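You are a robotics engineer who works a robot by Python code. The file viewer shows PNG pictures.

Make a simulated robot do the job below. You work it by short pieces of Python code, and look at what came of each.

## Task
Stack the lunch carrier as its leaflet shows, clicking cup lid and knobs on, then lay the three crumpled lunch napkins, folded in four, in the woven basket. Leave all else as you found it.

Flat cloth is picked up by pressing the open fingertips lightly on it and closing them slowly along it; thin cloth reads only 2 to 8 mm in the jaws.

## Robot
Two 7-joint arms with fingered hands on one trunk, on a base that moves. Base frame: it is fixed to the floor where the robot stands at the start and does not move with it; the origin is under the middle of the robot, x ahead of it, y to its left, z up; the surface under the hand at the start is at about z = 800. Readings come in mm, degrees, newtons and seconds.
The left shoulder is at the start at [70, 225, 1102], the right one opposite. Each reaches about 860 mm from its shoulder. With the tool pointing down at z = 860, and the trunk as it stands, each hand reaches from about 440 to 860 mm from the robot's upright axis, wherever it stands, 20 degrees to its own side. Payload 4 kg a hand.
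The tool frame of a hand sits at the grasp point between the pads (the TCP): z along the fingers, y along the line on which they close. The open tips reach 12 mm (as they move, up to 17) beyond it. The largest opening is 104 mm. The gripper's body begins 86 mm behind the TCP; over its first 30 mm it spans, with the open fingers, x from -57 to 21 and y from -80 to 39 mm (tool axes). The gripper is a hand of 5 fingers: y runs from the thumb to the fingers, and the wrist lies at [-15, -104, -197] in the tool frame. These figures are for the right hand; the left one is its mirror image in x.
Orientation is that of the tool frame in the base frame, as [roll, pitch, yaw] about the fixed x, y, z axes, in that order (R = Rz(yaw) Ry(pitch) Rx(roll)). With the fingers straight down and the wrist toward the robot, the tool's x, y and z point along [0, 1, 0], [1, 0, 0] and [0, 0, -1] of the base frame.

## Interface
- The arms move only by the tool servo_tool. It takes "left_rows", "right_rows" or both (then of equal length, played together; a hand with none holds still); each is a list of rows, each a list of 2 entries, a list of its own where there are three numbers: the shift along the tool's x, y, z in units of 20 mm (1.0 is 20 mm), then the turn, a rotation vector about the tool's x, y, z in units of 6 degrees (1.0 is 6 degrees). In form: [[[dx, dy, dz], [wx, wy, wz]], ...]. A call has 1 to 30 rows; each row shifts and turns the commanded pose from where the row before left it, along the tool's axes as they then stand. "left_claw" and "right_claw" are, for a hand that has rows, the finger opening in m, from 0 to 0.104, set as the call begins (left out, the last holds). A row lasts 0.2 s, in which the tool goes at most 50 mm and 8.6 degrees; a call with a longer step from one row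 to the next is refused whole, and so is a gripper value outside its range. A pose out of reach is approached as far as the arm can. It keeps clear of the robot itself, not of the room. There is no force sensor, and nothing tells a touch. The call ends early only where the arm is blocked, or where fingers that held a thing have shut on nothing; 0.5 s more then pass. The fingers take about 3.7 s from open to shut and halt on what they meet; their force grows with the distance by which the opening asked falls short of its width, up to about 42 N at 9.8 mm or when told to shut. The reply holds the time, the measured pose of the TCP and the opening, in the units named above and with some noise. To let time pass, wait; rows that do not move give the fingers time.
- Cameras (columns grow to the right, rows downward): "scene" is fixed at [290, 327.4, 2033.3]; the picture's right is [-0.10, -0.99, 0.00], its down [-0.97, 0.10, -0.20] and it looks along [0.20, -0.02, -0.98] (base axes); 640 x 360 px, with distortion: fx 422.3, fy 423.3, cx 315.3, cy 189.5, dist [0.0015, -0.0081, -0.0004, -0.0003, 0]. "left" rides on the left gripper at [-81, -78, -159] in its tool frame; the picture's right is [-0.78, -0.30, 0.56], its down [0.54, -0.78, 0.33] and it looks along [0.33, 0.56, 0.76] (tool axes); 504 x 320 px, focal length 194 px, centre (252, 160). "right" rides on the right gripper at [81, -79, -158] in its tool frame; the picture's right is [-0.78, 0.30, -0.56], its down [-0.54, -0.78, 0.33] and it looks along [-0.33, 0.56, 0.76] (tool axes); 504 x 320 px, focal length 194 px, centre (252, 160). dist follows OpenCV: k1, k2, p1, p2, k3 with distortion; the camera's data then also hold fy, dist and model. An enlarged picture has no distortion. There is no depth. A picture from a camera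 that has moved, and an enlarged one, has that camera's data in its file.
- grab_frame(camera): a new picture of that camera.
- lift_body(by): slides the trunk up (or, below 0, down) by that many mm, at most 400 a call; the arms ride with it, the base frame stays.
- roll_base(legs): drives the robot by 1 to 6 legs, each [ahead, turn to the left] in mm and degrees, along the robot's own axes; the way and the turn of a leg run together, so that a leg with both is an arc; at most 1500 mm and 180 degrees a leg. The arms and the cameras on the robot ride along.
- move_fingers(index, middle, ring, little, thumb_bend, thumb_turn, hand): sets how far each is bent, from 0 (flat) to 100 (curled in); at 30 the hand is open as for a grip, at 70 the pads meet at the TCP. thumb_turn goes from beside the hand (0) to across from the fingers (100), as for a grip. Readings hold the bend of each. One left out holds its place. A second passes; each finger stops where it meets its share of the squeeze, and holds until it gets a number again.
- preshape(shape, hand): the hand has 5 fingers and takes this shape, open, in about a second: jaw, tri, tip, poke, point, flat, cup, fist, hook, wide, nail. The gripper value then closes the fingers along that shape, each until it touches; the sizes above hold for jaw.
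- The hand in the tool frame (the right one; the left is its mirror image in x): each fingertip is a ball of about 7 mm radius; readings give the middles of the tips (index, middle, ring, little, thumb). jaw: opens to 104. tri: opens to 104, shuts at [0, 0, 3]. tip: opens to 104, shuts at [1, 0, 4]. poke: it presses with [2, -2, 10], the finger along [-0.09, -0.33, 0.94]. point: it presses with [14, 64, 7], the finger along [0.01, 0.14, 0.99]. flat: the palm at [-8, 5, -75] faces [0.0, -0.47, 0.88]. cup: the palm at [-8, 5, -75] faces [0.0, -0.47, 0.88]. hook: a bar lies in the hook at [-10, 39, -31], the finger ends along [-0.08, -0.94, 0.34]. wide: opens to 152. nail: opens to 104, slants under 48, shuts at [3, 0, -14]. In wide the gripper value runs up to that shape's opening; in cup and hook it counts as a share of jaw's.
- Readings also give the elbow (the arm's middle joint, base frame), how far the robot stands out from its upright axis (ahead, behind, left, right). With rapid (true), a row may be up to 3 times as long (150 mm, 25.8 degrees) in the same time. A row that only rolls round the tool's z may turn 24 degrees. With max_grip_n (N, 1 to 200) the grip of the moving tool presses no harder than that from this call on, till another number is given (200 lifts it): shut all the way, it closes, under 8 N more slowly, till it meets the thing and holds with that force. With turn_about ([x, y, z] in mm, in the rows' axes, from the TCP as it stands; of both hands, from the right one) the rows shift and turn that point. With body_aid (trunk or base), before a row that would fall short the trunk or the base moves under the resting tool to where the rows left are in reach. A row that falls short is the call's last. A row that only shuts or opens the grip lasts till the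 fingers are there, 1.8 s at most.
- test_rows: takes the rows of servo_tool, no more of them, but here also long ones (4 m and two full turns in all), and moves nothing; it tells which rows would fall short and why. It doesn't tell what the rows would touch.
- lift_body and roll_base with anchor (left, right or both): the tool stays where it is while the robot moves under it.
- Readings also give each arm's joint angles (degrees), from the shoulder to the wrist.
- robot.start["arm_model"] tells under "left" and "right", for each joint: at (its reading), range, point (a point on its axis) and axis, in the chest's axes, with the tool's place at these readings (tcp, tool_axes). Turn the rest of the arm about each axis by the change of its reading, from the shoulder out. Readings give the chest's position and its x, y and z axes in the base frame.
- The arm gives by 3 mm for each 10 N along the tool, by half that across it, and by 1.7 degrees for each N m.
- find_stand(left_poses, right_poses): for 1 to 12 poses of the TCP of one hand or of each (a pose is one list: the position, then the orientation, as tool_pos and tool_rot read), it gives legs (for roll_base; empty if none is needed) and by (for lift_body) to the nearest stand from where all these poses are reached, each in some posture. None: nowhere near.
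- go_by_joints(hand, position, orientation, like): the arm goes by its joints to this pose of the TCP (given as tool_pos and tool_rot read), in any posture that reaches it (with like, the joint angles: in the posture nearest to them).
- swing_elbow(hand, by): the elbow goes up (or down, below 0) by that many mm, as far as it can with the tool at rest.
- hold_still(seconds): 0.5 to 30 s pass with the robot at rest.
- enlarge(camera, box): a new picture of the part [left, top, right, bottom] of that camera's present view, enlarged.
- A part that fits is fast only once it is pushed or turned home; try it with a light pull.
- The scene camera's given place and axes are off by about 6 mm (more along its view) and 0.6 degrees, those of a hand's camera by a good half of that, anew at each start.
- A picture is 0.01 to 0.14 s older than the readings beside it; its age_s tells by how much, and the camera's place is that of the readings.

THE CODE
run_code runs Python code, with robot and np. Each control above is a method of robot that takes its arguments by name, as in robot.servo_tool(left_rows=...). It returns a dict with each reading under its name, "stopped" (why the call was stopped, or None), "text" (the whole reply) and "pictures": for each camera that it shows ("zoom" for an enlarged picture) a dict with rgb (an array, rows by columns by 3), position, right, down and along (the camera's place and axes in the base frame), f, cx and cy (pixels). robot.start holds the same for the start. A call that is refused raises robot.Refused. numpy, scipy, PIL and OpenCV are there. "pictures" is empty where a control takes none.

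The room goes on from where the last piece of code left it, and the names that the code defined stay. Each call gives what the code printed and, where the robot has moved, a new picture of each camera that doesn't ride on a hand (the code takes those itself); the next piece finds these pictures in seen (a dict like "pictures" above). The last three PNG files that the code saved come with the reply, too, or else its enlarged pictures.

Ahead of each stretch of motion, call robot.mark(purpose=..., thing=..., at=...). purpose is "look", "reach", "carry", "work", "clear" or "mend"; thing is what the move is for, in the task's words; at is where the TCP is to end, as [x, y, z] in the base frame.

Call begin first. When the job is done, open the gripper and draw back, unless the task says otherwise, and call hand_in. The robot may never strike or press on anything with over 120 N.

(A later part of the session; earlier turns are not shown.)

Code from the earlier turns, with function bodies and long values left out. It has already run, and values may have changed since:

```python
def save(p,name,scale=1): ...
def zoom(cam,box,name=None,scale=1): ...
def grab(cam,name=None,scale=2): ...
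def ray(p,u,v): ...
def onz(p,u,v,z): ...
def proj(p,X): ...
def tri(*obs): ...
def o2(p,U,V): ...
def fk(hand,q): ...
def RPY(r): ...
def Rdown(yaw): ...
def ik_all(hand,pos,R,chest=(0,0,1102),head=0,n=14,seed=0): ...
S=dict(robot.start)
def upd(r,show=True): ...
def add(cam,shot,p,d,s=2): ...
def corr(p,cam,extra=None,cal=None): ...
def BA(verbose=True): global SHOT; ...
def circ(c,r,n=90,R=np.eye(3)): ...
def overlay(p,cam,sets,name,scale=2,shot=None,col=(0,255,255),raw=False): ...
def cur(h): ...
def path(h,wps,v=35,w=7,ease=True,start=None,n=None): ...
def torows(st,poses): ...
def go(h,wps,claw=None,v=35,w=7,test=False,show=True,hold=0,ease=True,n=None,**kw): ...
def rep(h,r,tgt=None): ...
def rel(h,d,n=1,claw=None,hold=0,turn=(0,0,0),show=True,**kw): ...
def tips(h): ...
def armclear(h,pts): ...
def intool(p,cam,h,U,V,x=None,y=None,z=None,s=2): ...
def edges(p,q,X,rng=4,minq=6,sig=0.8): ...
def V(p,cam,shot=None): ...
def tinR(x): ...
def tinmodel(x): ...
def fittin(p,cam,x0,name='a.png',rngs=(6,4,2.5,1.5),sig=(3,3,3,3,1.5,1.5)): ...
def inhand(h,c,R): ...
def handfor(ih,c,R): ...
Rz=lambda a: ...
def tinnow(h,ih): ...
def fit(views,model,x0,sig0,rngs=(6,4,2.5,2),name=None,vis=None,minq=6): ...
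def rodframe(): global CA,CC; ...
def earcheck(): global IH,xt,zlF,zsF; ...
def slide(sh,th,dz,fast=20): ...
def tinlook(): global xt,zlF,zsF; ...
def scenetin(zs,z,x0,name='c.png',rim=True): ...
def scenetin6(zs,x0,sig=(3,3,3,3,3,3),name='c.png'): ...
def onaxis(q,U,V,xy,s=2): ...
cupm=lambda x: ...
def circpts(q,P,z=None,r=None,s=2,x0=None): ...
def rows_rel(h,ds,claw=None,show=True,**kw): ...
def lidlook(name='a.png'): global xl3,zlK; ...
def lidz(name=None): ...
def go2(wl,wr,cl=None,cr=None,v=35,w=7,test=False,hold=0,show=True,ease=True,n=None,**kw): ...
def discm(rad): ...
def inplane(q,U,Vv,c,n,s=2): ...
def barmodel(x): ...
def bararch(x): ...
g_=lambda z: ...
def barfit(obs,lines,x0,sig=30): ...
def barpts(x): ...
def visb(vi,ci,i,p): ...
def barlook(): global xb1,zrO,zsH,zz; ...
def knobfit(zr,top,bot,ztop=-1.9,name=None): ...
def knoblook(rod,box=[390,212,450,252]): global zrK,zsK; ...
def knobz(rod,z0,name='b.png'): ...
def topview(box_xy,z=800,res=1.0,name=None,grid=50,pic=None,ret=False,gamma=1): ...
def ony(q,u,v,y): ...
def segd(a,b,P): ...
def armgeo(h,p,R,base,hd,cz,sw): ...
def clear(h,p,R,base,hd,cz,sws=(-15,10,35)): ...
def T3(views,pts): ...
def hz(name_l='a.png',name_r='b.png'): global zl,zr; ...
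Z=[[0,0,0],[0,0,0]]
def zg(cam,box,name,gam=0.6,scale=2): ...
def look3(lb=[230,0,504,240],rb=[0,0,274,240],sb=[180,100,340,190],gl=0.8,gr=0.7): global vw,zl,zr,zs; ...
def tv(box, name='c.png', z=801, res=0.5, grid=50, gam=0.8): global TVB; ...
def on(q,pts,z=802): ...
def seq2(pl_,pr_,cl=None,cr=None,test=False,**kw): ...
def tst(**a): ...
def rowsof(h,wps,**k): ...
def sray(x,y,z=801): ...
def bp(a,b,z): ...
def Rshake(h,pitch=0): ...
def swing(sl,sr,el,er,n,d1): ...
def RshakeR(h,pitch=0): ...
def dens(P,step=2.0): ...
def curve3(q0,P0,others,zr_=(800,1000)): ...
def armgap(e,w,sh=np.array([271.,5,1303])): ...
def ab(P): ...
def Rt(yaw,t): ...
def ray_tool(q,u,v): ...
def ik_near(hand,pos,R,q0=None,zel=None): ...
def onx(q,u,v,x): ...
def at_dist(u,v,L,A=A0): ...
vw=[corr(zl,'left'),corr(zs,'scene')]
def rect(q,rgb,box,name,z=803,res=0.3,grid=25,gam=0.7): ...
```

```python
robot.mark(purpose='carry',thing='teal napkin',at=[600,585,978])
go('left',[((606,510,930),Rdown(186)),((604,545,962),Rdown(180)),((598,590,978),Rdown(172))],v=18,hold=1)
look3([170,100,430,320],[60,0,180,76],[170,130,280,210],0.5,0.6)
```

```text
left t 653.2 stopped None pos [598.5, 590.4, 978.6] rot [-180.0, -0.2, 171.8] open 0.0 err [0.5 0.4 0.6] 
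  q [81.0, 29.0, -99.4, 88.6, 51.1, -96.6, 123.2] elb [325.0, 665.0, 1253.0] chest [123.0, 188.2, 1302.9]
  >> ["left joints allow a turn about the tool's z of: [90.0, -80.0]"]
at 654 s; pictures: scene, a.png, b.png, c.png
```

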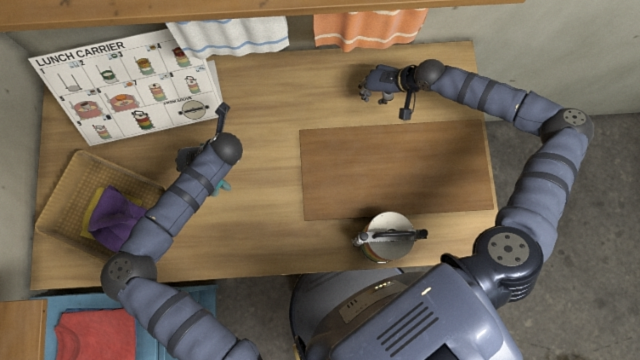

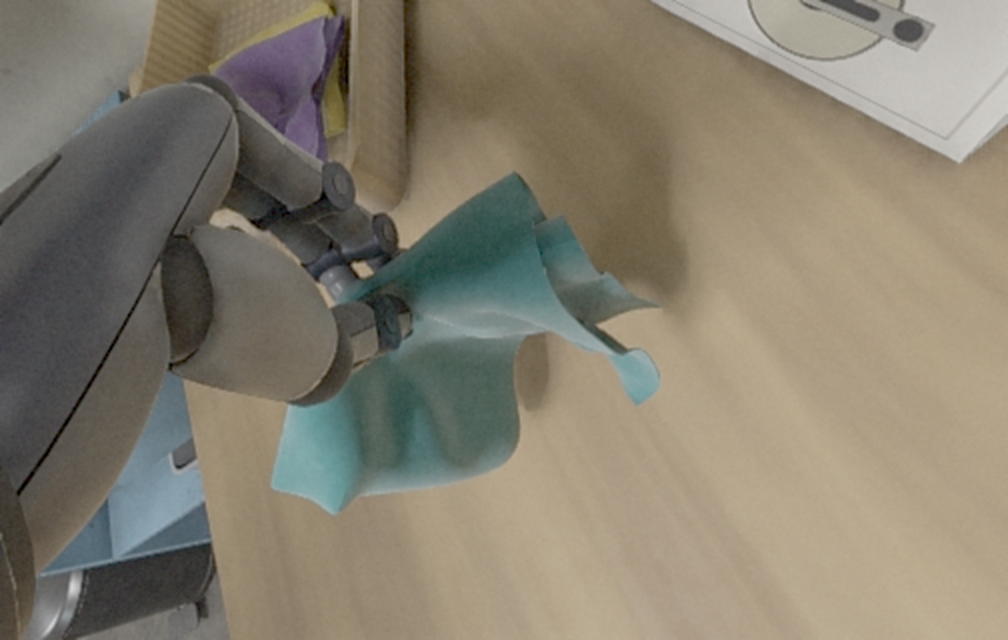

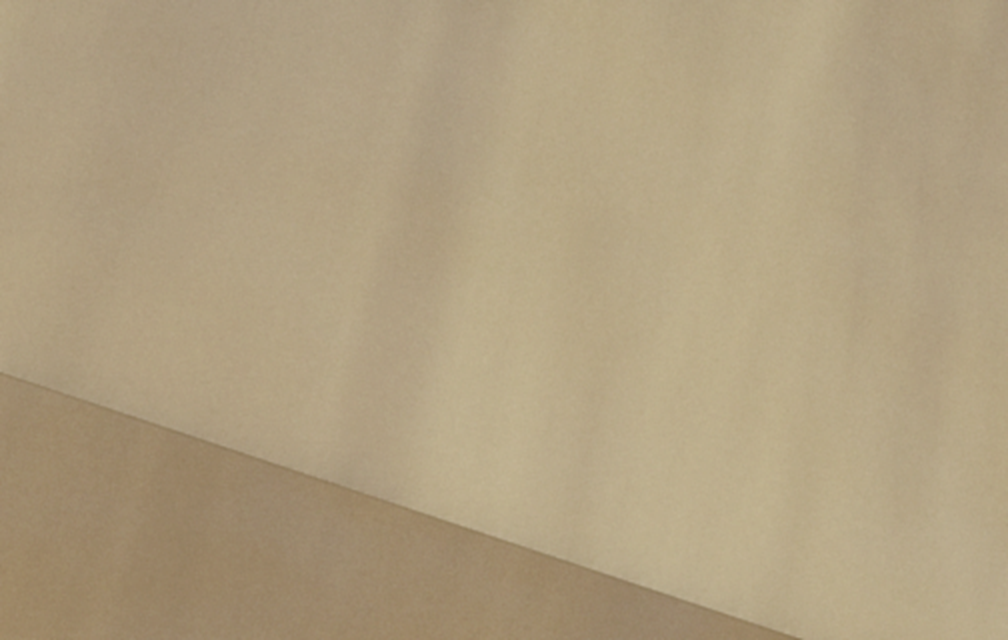

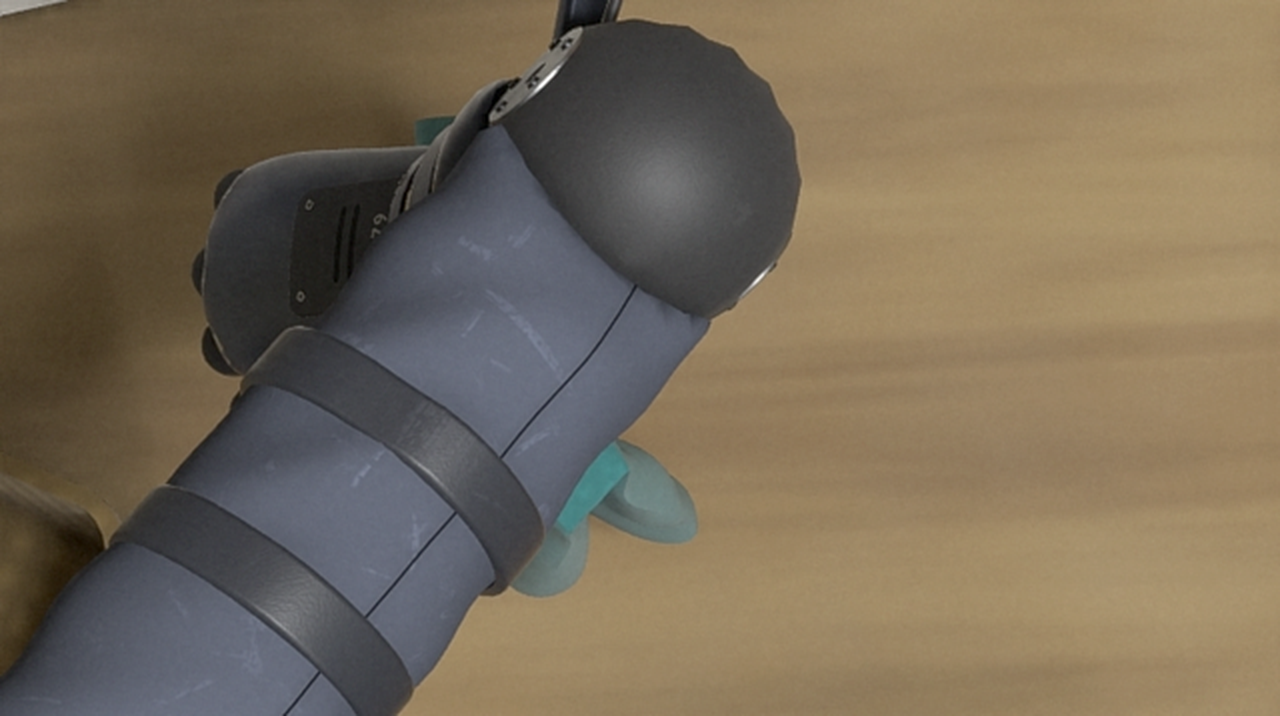

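```python
p0,R0=cur('left')
for n,p in dict(open=[(515,173),None,(416,120)],f1=[(335,514),None,(628,465)],f2=[(273,485),None,(568,532)],b=[(505,462),None,(695,530)],b2=[(430,488),None,(690,500)]).items():
    X=T3(vw,p);print(n,X,np.round(R0.T@(X[0]-p0),1))
for n,uv in dict(c_up=(640,405),c_lo=(660,306),ap2=(563,216),fb=(518,440),mid=(525,335)).items():
    o,d=ray_tool(vw[0],*uv)
    print(n,[np.round(o+d*(z-o[2])/d[2]).tolist() for z in (0,40,80,110,130)])
```

```text
open (array([658.2, 590.5, 973. ]), [0.03, 0.03]) [-59.1   8.6   5.4]
f1 (array([548.8, 536.6, 971.4]), [0.11, 0.11]) [ 41.5 -60.3   7.3]
f2 (array([530.6, 554.5, 973.8]), [0.12, 0.12]) [ 62.1 -45.2   5. ]
b (array([557.8, 541.7, 839. ]), [0.66, 0.66]) [ 32.9 -54.  139.7]
b2 (array([551.3, 534.4, 909.4]), [3.71, 3.71]) [ 38.5 -62.2  69.3]
c_up [[-59.0, -65.0, 0.0], [-53.0, -62.0, 40.0], [-47.0, -59.0, 80.0], [-43.0, -56.0, 110.0], [-40.0, -55.0, 130.0]]
c_lo [[-75.0, -47.0, 0.0], [-73.0, -39.0, 40.0], [-71.0, -31.0, 80.0], [-70.0, -26.0, 110.0], [-69.0, -22.0, 130.0]]
ap2 [[-66.0, -14.0, 0.0], [-62.0, 2.0, 40.0], [-58.0, 18.0, 80.0], [-54.0, 30.0, 110.0], [-52.0, 38.0, 130.0]]
fb [[-27.0, -62.0, 0.0], [-13.0, -58.0, 40.0], [1.0, -54.0, 80.0], [12.0, -51.0, 110.0], [19.0, -49.0, 130.0]]
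mid [[-41.0, -39.0, 0.0], [-30.0, -29.0, 40.0], [-20.0, -19.0, 80.0], [-12.0, -12.0, 110.0], [-7.0, -7.0, 130.0]]
at 654 s; pictures: none, as the robot has not moved
```

```python
w=[((560,668,992),Rdown(156)),(bp(-138,-6,988),Rdown(141)),(bp(-88,4,950),Rt(139,2)),(bp(-50,6,904),Rt(140,4))]
go('left',w,test=True,v=20)
robot.mark(purpose='carry',thing='teal napkin',at=np.round(bp(46,6,852)).tolist())
go('left',w,v=20)
print(S['left_elbow'])
zg('left',[150,90,430,320],'a.png',0.5);zg('scene',[30,140,190,280],'c.png',0.7)
```

```text
every row is in reach
left fingertips at the last pose, as now bent (base frame): [[511.0, 852.0, 901.0], [496.0, 863.0, 900.0], [478.0, 866.0, 970.0], [468.0, 872.0, 974.0], [496.0, 846.0, 900.0]]
left t 658.5 stopped None pos [503.4, 856.7, 904.1] rot [176.0, 0.0, 139.6] open 0.0 err [0.6 0.  0.1] 
  q [75.8, 62.3, -108.1, 80.3, 38.8, -39.6, 81.5] elb [152.0, 747.0, 1255.0] chest [123.0, 188.4, 1303.2]
  >> ["left joints allow a turn about the tool's z of: [20.0, -100.0]"]
[152.0, 747.0, 1255.0]
at 659 s; pictures: scene, a.png, c.png
```

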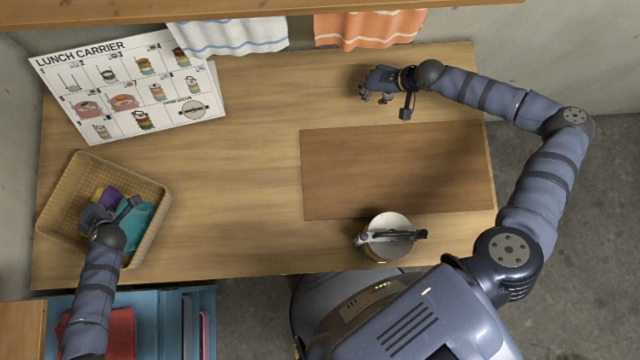

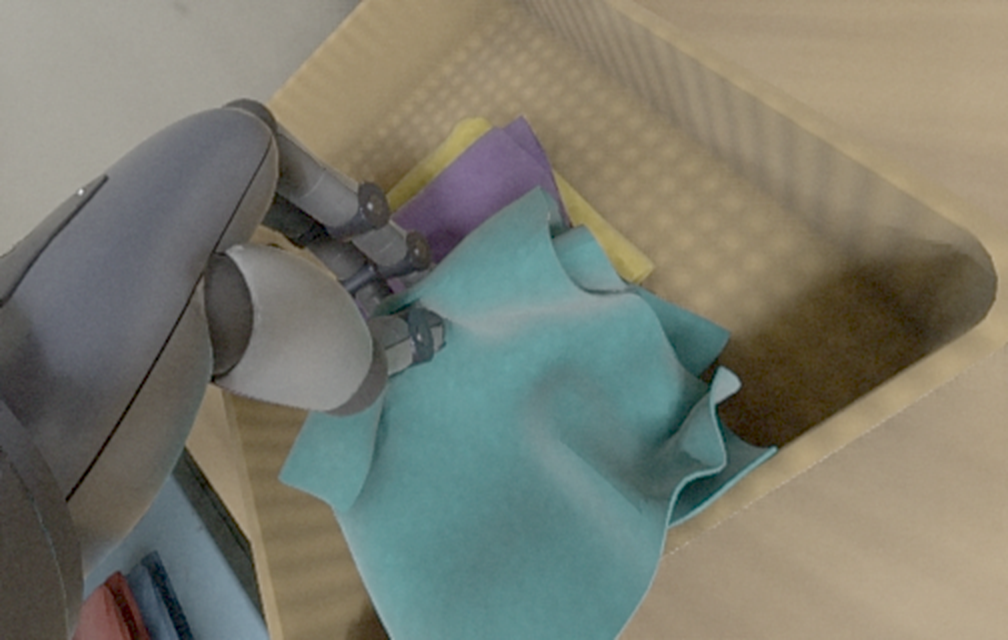

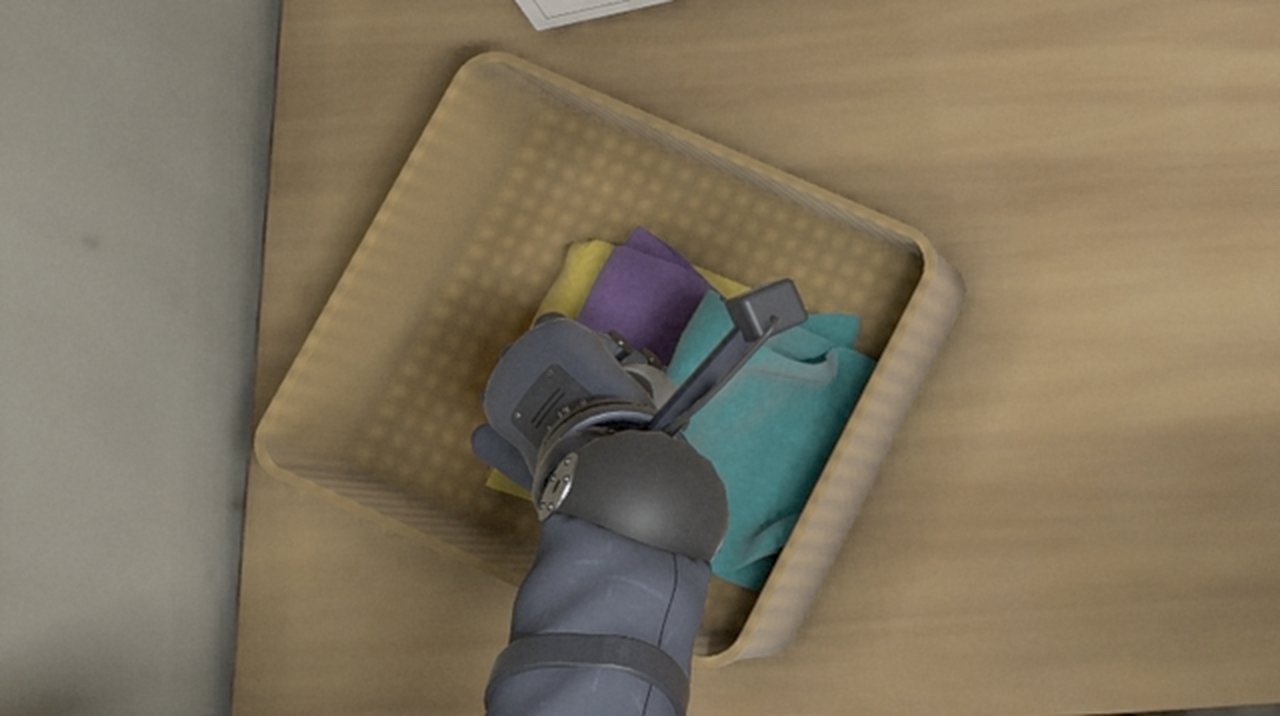

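```python
grab('left','b.png');look3([200,180,420,320],[60,0,180,76],[110,190,170,250],0.5,0.6);grab('left','b.png')
```

```text
at 659 s; pictures: a.png, c.png, b.png
```

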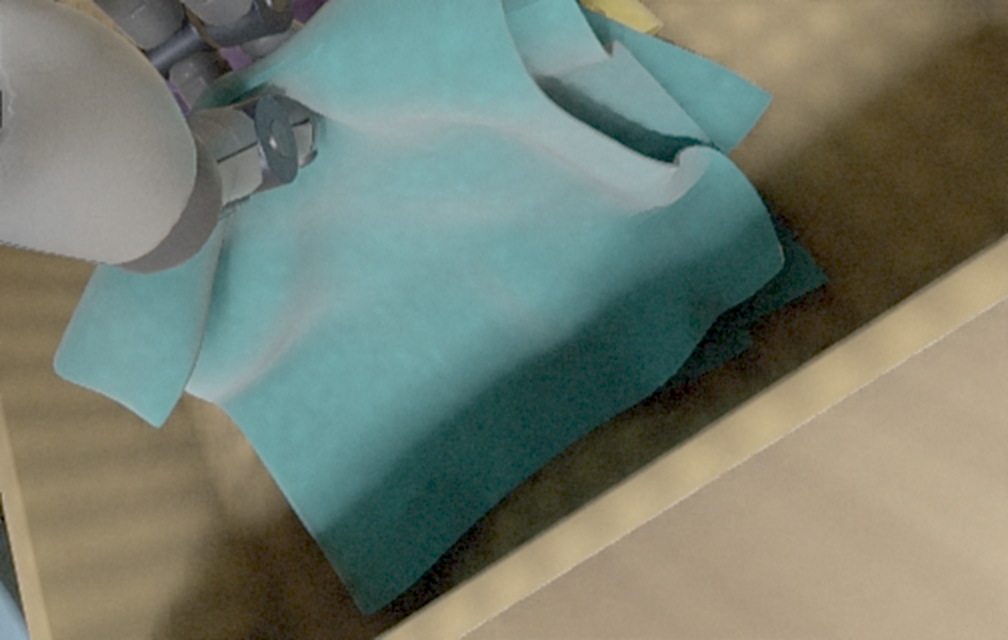

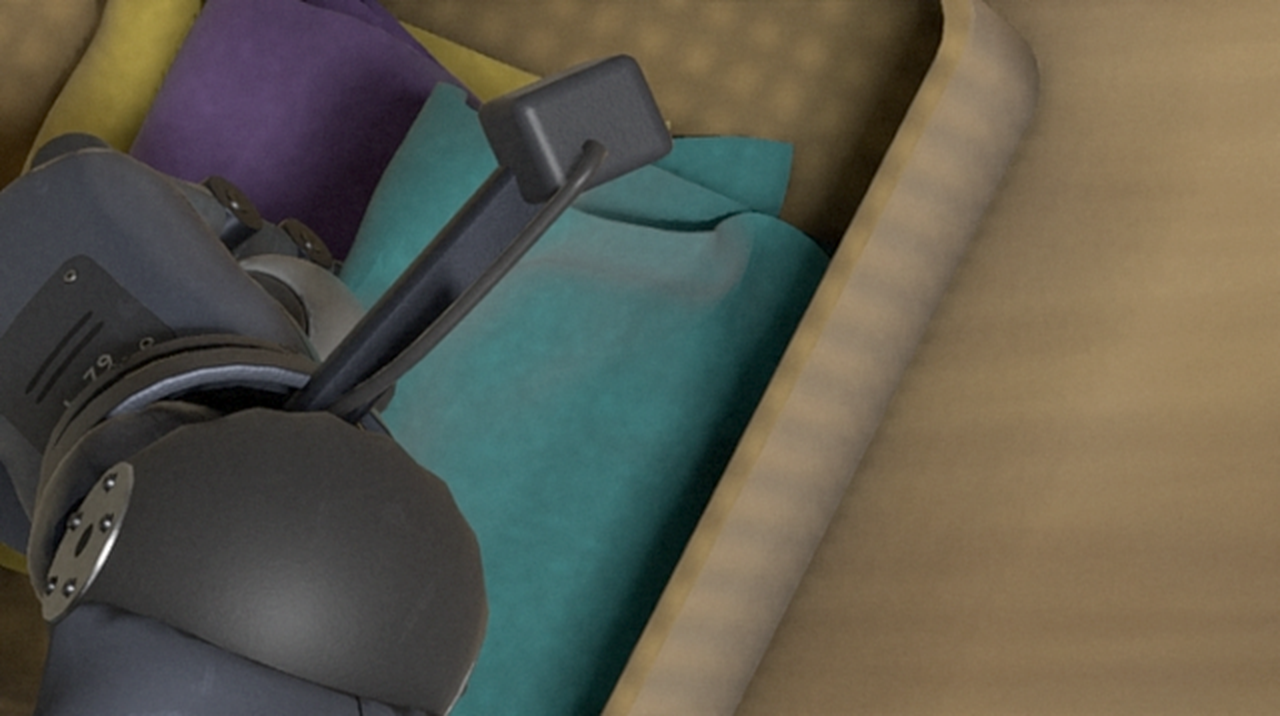

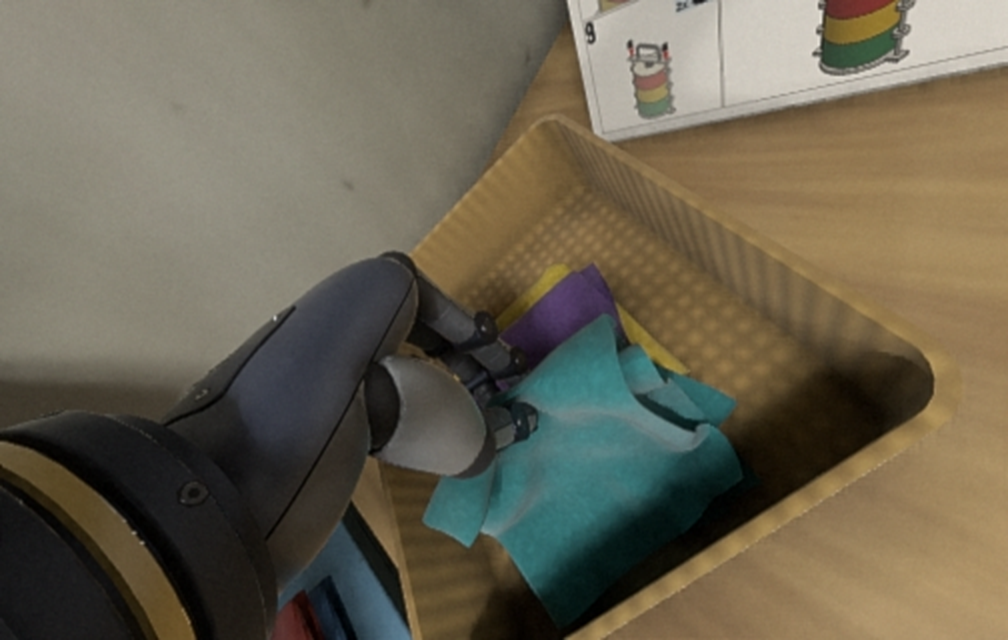

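```python
for n,uv,z in [('foldside bottom',(370,614),806),('lower ply corner',(828,283),804),('upper corner',(782,262),815),('finger half corner',(772,97),804),('hidden one',(750,345),804)]:
    P=onz(vw[0],uv[0]/2,uv[1]/2,z);print(n,np.round(P),np.round(ab(P)))
print(T3(vw,[(772,97),None,(795,143)]))
```

```text
foldside bottom [393. 824. 806.] [-133.   85.  806.]
lower ply corner [517. 760. 804.] [-127.  -55.  804.]
upper corner [517. 767. 815.] [-120.  -51.  815.]
finger half corner [553. 782. 804.] [-89. -75. 804.]
hidden one [497. 769. 804.] [-129.  -33.  804.]
(array([555.6, 784.5, 792.6]), [0.11, 0.11])
at 659 s; pictures: none, as the robot has not moved
```

```python
w=[(bp(-8,6,879),Rt(136,5)),(bp(22,6,861),Rt(134,7)),(bp(44,6,851),Rt(134,8))]
go('left',w,test=True,v=14)
robot.mark(purpose='carry',thing='teal napkin',at=np.round(bp(44,6,851)).tolist())
go('left',w,v=14,hold=2)
print(S['left_elbow'])
look3([170,110,430,320],[60,0,180,76],[60,160,180,270],0.5,0.6);grab('left','b.png')
```

```text
every row is in reach
left fingertips at the last pose, as now bent (base frame): [[557.0, 934.0, 847.0], [542.0, 947.0, 847.0], [522.0, 947.0, 916.0], [512.0, 954.0, 919.0], [542.0, 930.0, 846.0]]
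left t 661.8 stopped None pos [549.2, 938.0, 850.6] rot [172.0, -0.2, 134.2] open 0.0 err [-0.6 -0.1 -0.4] 
  q [69.6, 44.7, -115.8, 40.1, 67.2, -13.5, 55.0] elb [236.0, 712.0, 1209.0] chest [123.0, 188.2, 1303.3]
  >> ["left joints allow a turn about the tool's z of: [0.0, -50.0]"]
[236.0, 712.0, 1209.0]
at 662 s; pictures: scene, a.png, c.png, b.png
```

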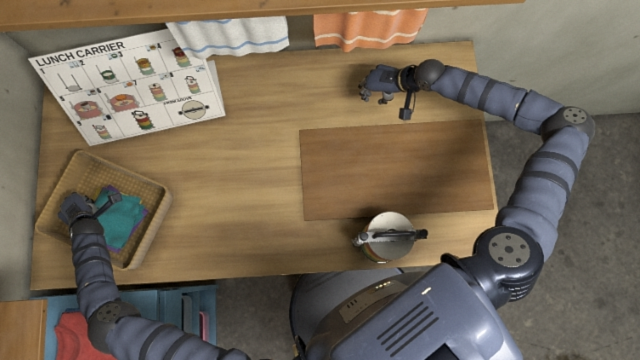

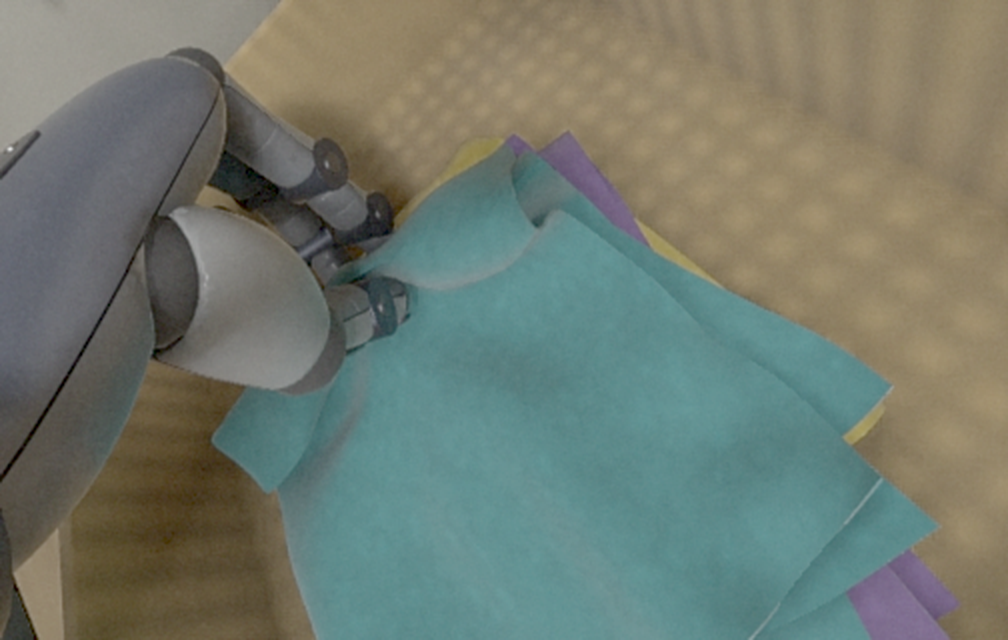

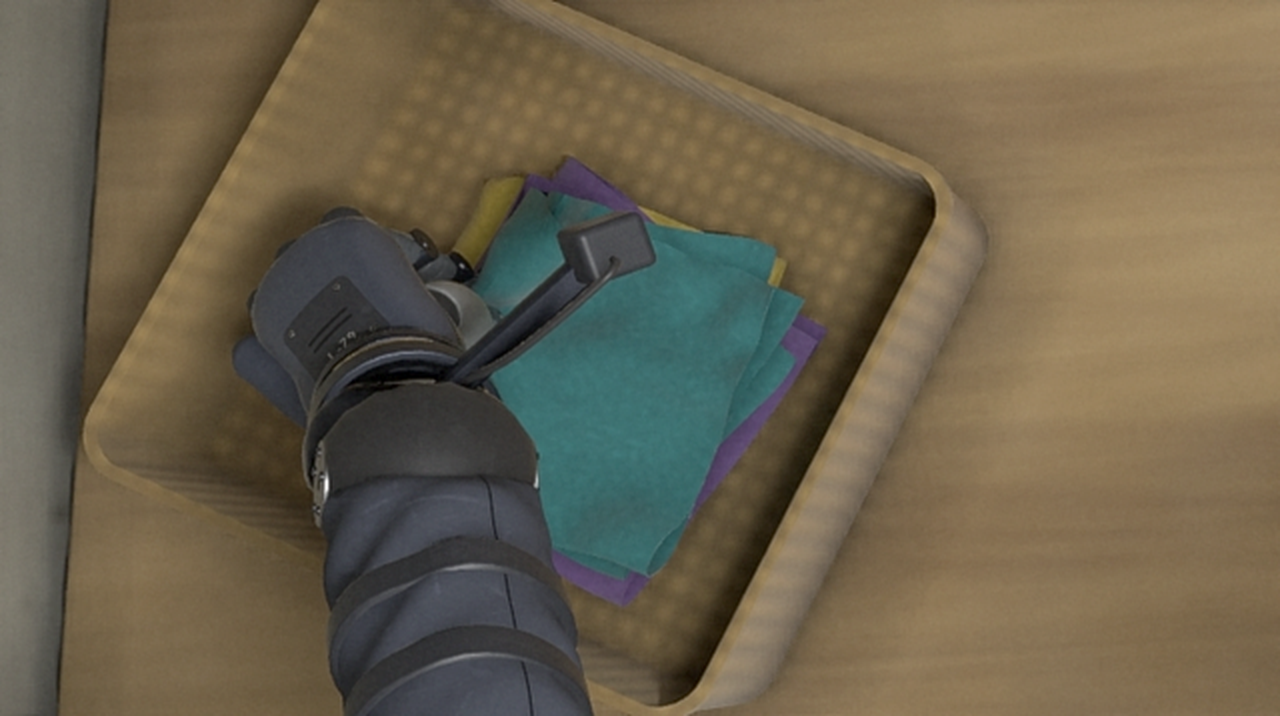

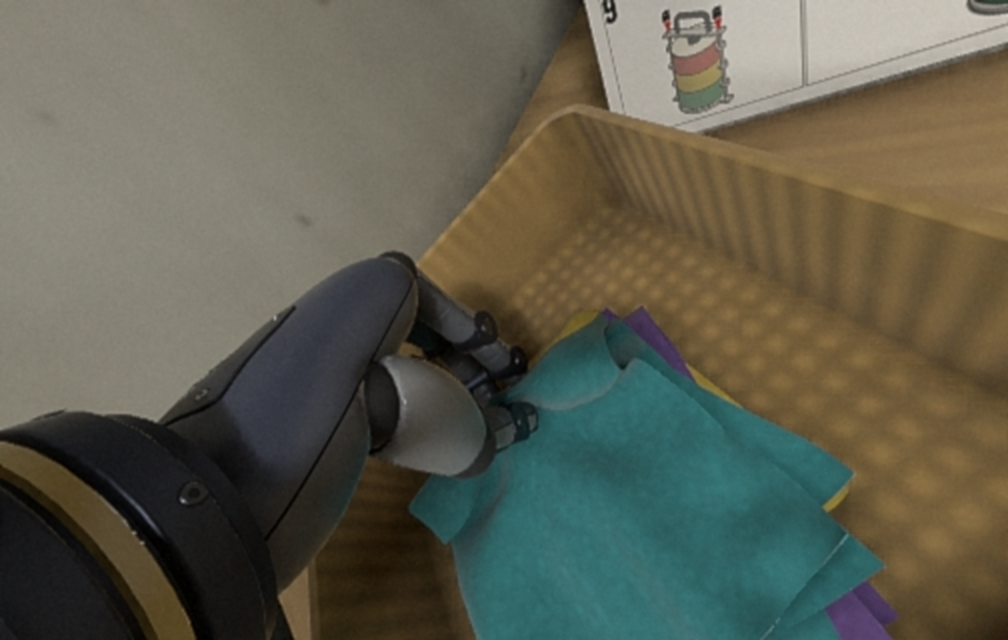

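```python
robot.mark(purpose='clear',thing='teal napkin',at=np.round(bp(49,6,842)).tolist())
go('left',[(bp(49,6,842),Rt(134,8))],v=10,show=False)
r=robot.servo_tool(left_rows=[Z]*3,left_claw=0.028);upd(r)
look3([170,110,430,320],[60,0,180,76],[60,160,180,270],0.5,0.6);grab('left','b.png')
```

```text
stopped None t 664.1
left [552.3, 942.8, 842.5] [171.7, 0.2, 134.3] open 28.1 q [67.5, 42.2, -115.0, 34.5, 78.2, -11.6, 44.5] elb [245.0, 703.0, 1197.0]
right [750.5, 111.1, 929.2] [179.6, 0.1, 150.4] open 25.0 q [62.6, 63.3, -84.5, 91.8, 86.0, -34.7, -14.6] elb [514.0, -206.0, 1229.0]
at 664 s; pictures: scene, a.png, c.png, b.png
```

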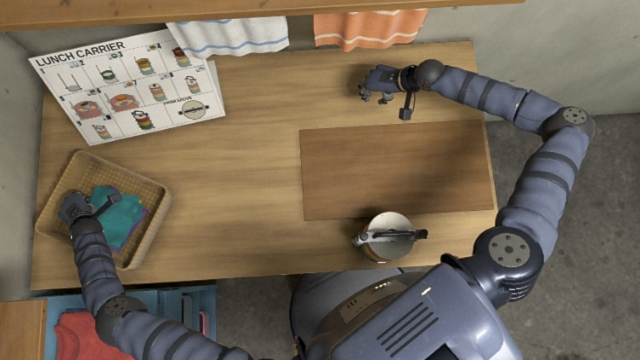

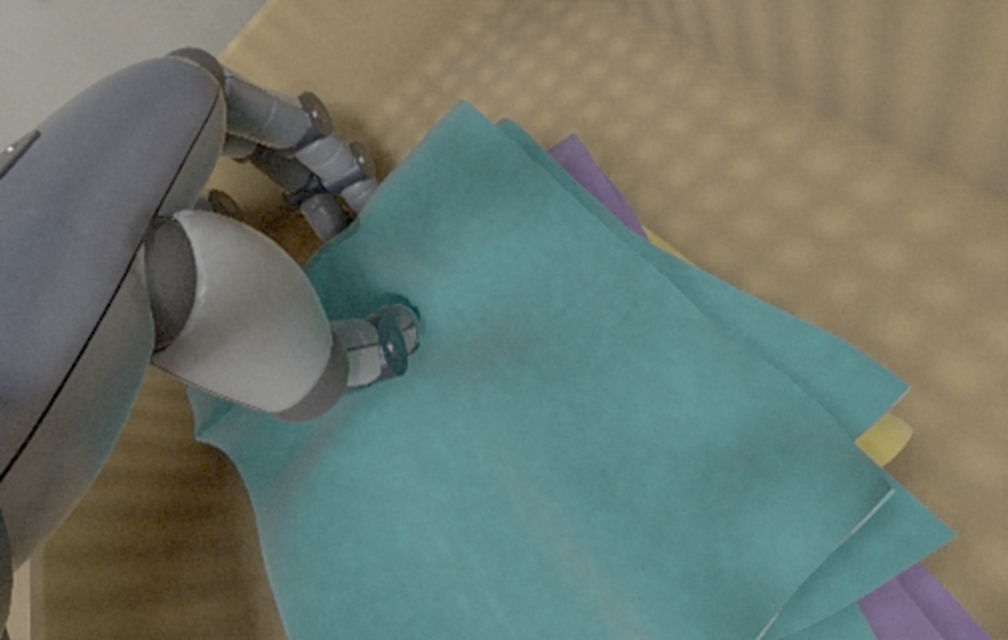

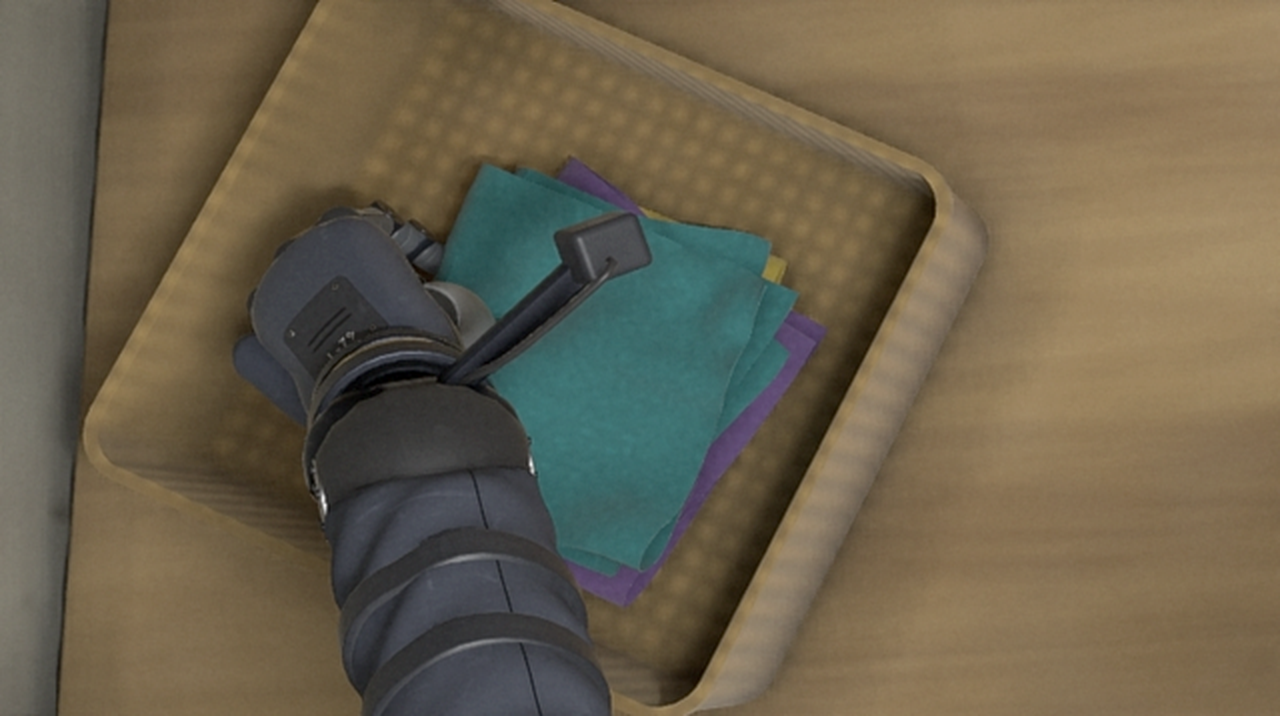

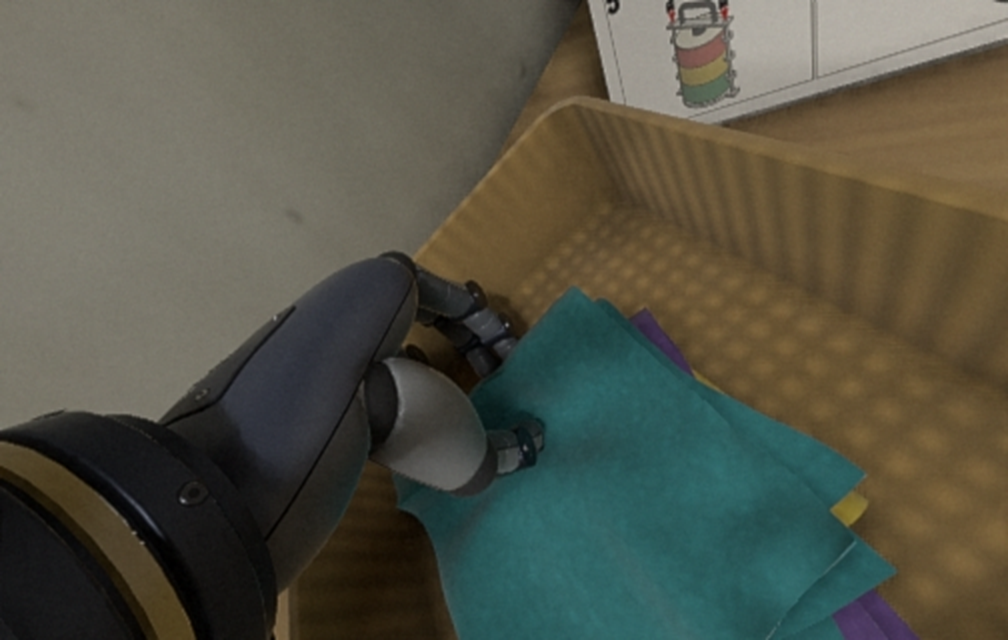

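```python
w=[(bp(60,6,851),Rt(134,9)),(bp(68,5,872),Rt(134,10)),(bp(48,-12,918),Rt(134,8))]
go('left',w,test=True,v=14)
robot.mark(purpose='clear',thing='teal napkin',at=[560,700,985])
go('left',w,v=14,show=False)
w=[(bp(-40,-60,962),Rdown(130)),((560,700,985),Rdown(122))]
go('left',w,v=30,claw=104)
look3([110,30,370,195],[60,0,180,76],[60,160,180,270],0.5,0.6);grab('left','b.png')
```

```text
every row is in reach
left fingertips at the last pose, as now bent (base frame): [[588.0, 942.0, 917.0], [577.0, 955.0, 917.0], [540.0, 941.0, 972.0], [530.0, 948.0, 978.0], [552.0, 918.0, 912.0]]
left t 668.7 stopped None pos [560.1, 700.1, 986.0] rot [-179.8, -0.2, 121.9] open 97.9 err [0.1 0.1 1. ] 
  q [96.3, 55.5, -119.7, 99.3, 49.8, -48.7, 75.7] elb [195.0, 741.0, 1314.0] chest [122.9, 188.1, 1301.3]
  >> ["left joints allow a turn about the tool's z of: [30.0, -160.0]"]
at 670 s; pictures: scene, a.png, c.png, b.png
```

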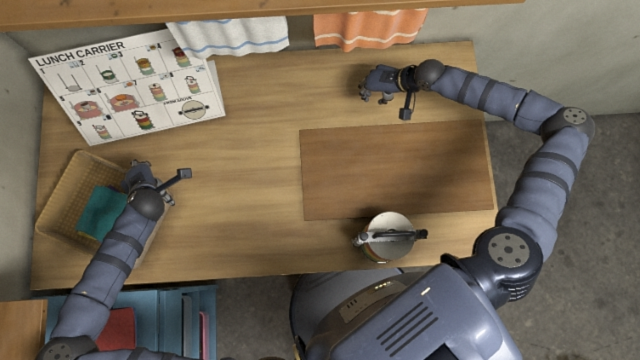

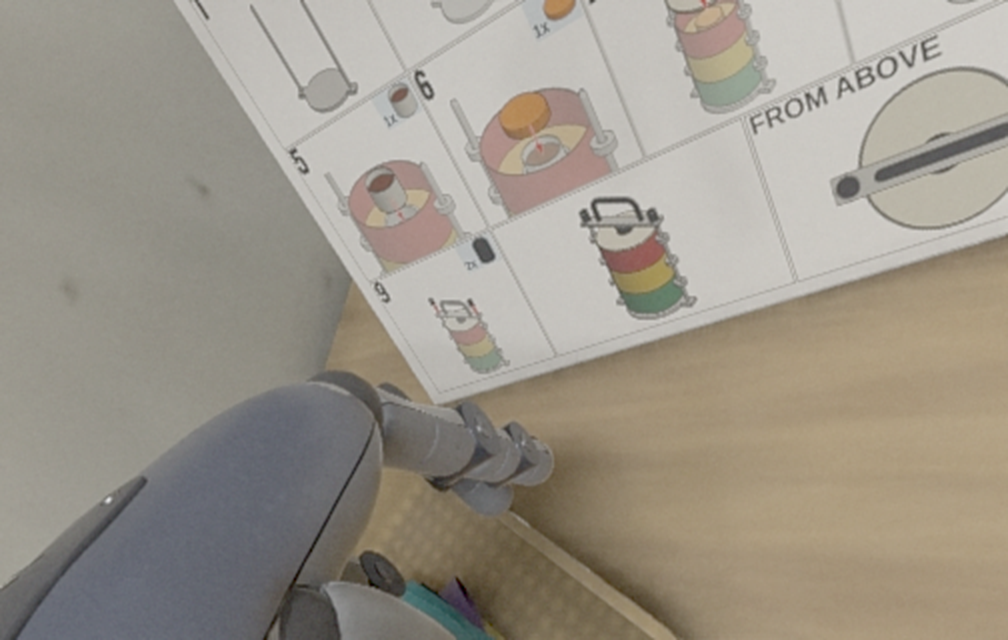

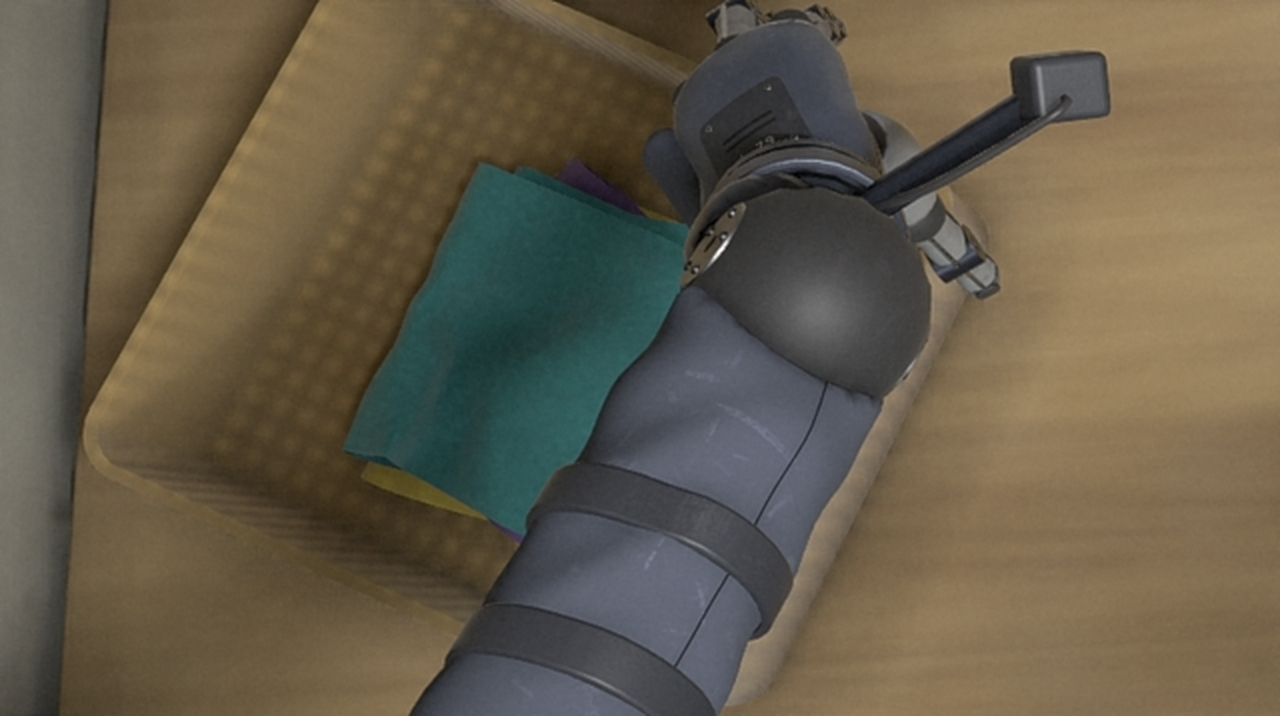

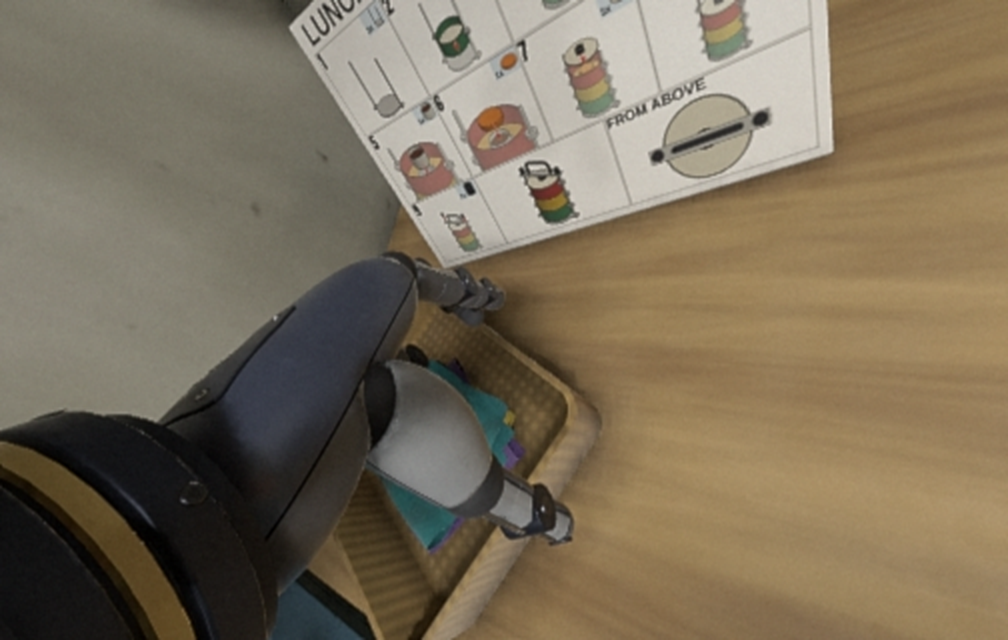

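```python
wl=[((600,500,1000),Rdown(125))]
wr=[((735,105,950),Rdown(148))]
go2(wl,wr,test=True,v=32)
robot.mark(purpose='clear',thing='hands',at=[600,500,1000])
go2(wl,wr,v=32,cl=104,cr=104,hold=2)
zg('scene',[25,140,185,280],'a.png',0.7);zg('scene',[340,200,440,275],'b.png',0.8);grab('right','c.png')
```

```text
every row is in reach
left fingertips at the last pose, as now bent (base frame): [[654.0, 527.0, 998.0], [644.0, 541.0, 997.0], [580.0, 517.0, 1057.0], [572.0, 526.0, 1063.0], [551.0, 466.0, 1000.0]]
right fingertips at the last pose, as now bent (base frame): [[737.0, 126.0, 946.0], [752.0, 116.0, 946.0], [752.0, 86.0, 1006.0], [760.0, 78.0, 1012.0], [724.0, 88.0, 947.0]]
left t 674.3 stopped None pos [600.1, 500.4, 1001.0] rot [-180.0, 0.3, 125.0] open 97.9 err [0.1 0.4 1. ] 
  q [92.9, 31.2, -112.7, 106.5, 47.1, -72.4, 102.4] elb [319.0, 675.0, 1311.0] chest [122.7, 188.3, 1303.6]
  >> ["left joints allow a turn about the tool's z of: [60.0, -100.0]", "right joints allow a turn about the tool's z of: [170.0, -160.0]"]
right t 674.3 stopped None pos [734.7, 105.6, 950.0] rot [180.0, 0.3, 147.9] open 97.1 err [-0.3  0.6  0. ] 
  q [63.5, 66.9, -83.9, 98.5, 79.6, -36.6, -5.1] elb [504.0, -221.0, 1240.0] chest [122.7, 188.3, 1303.6]
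  >> ["left joints allow a turn about the tool's z of: [60.0, -100.0]", "right joints allow a turn about the tool's z of: [170.0, -160.0]"]
at 675 s; pictures: scene, a.png, b.png, c.png
```

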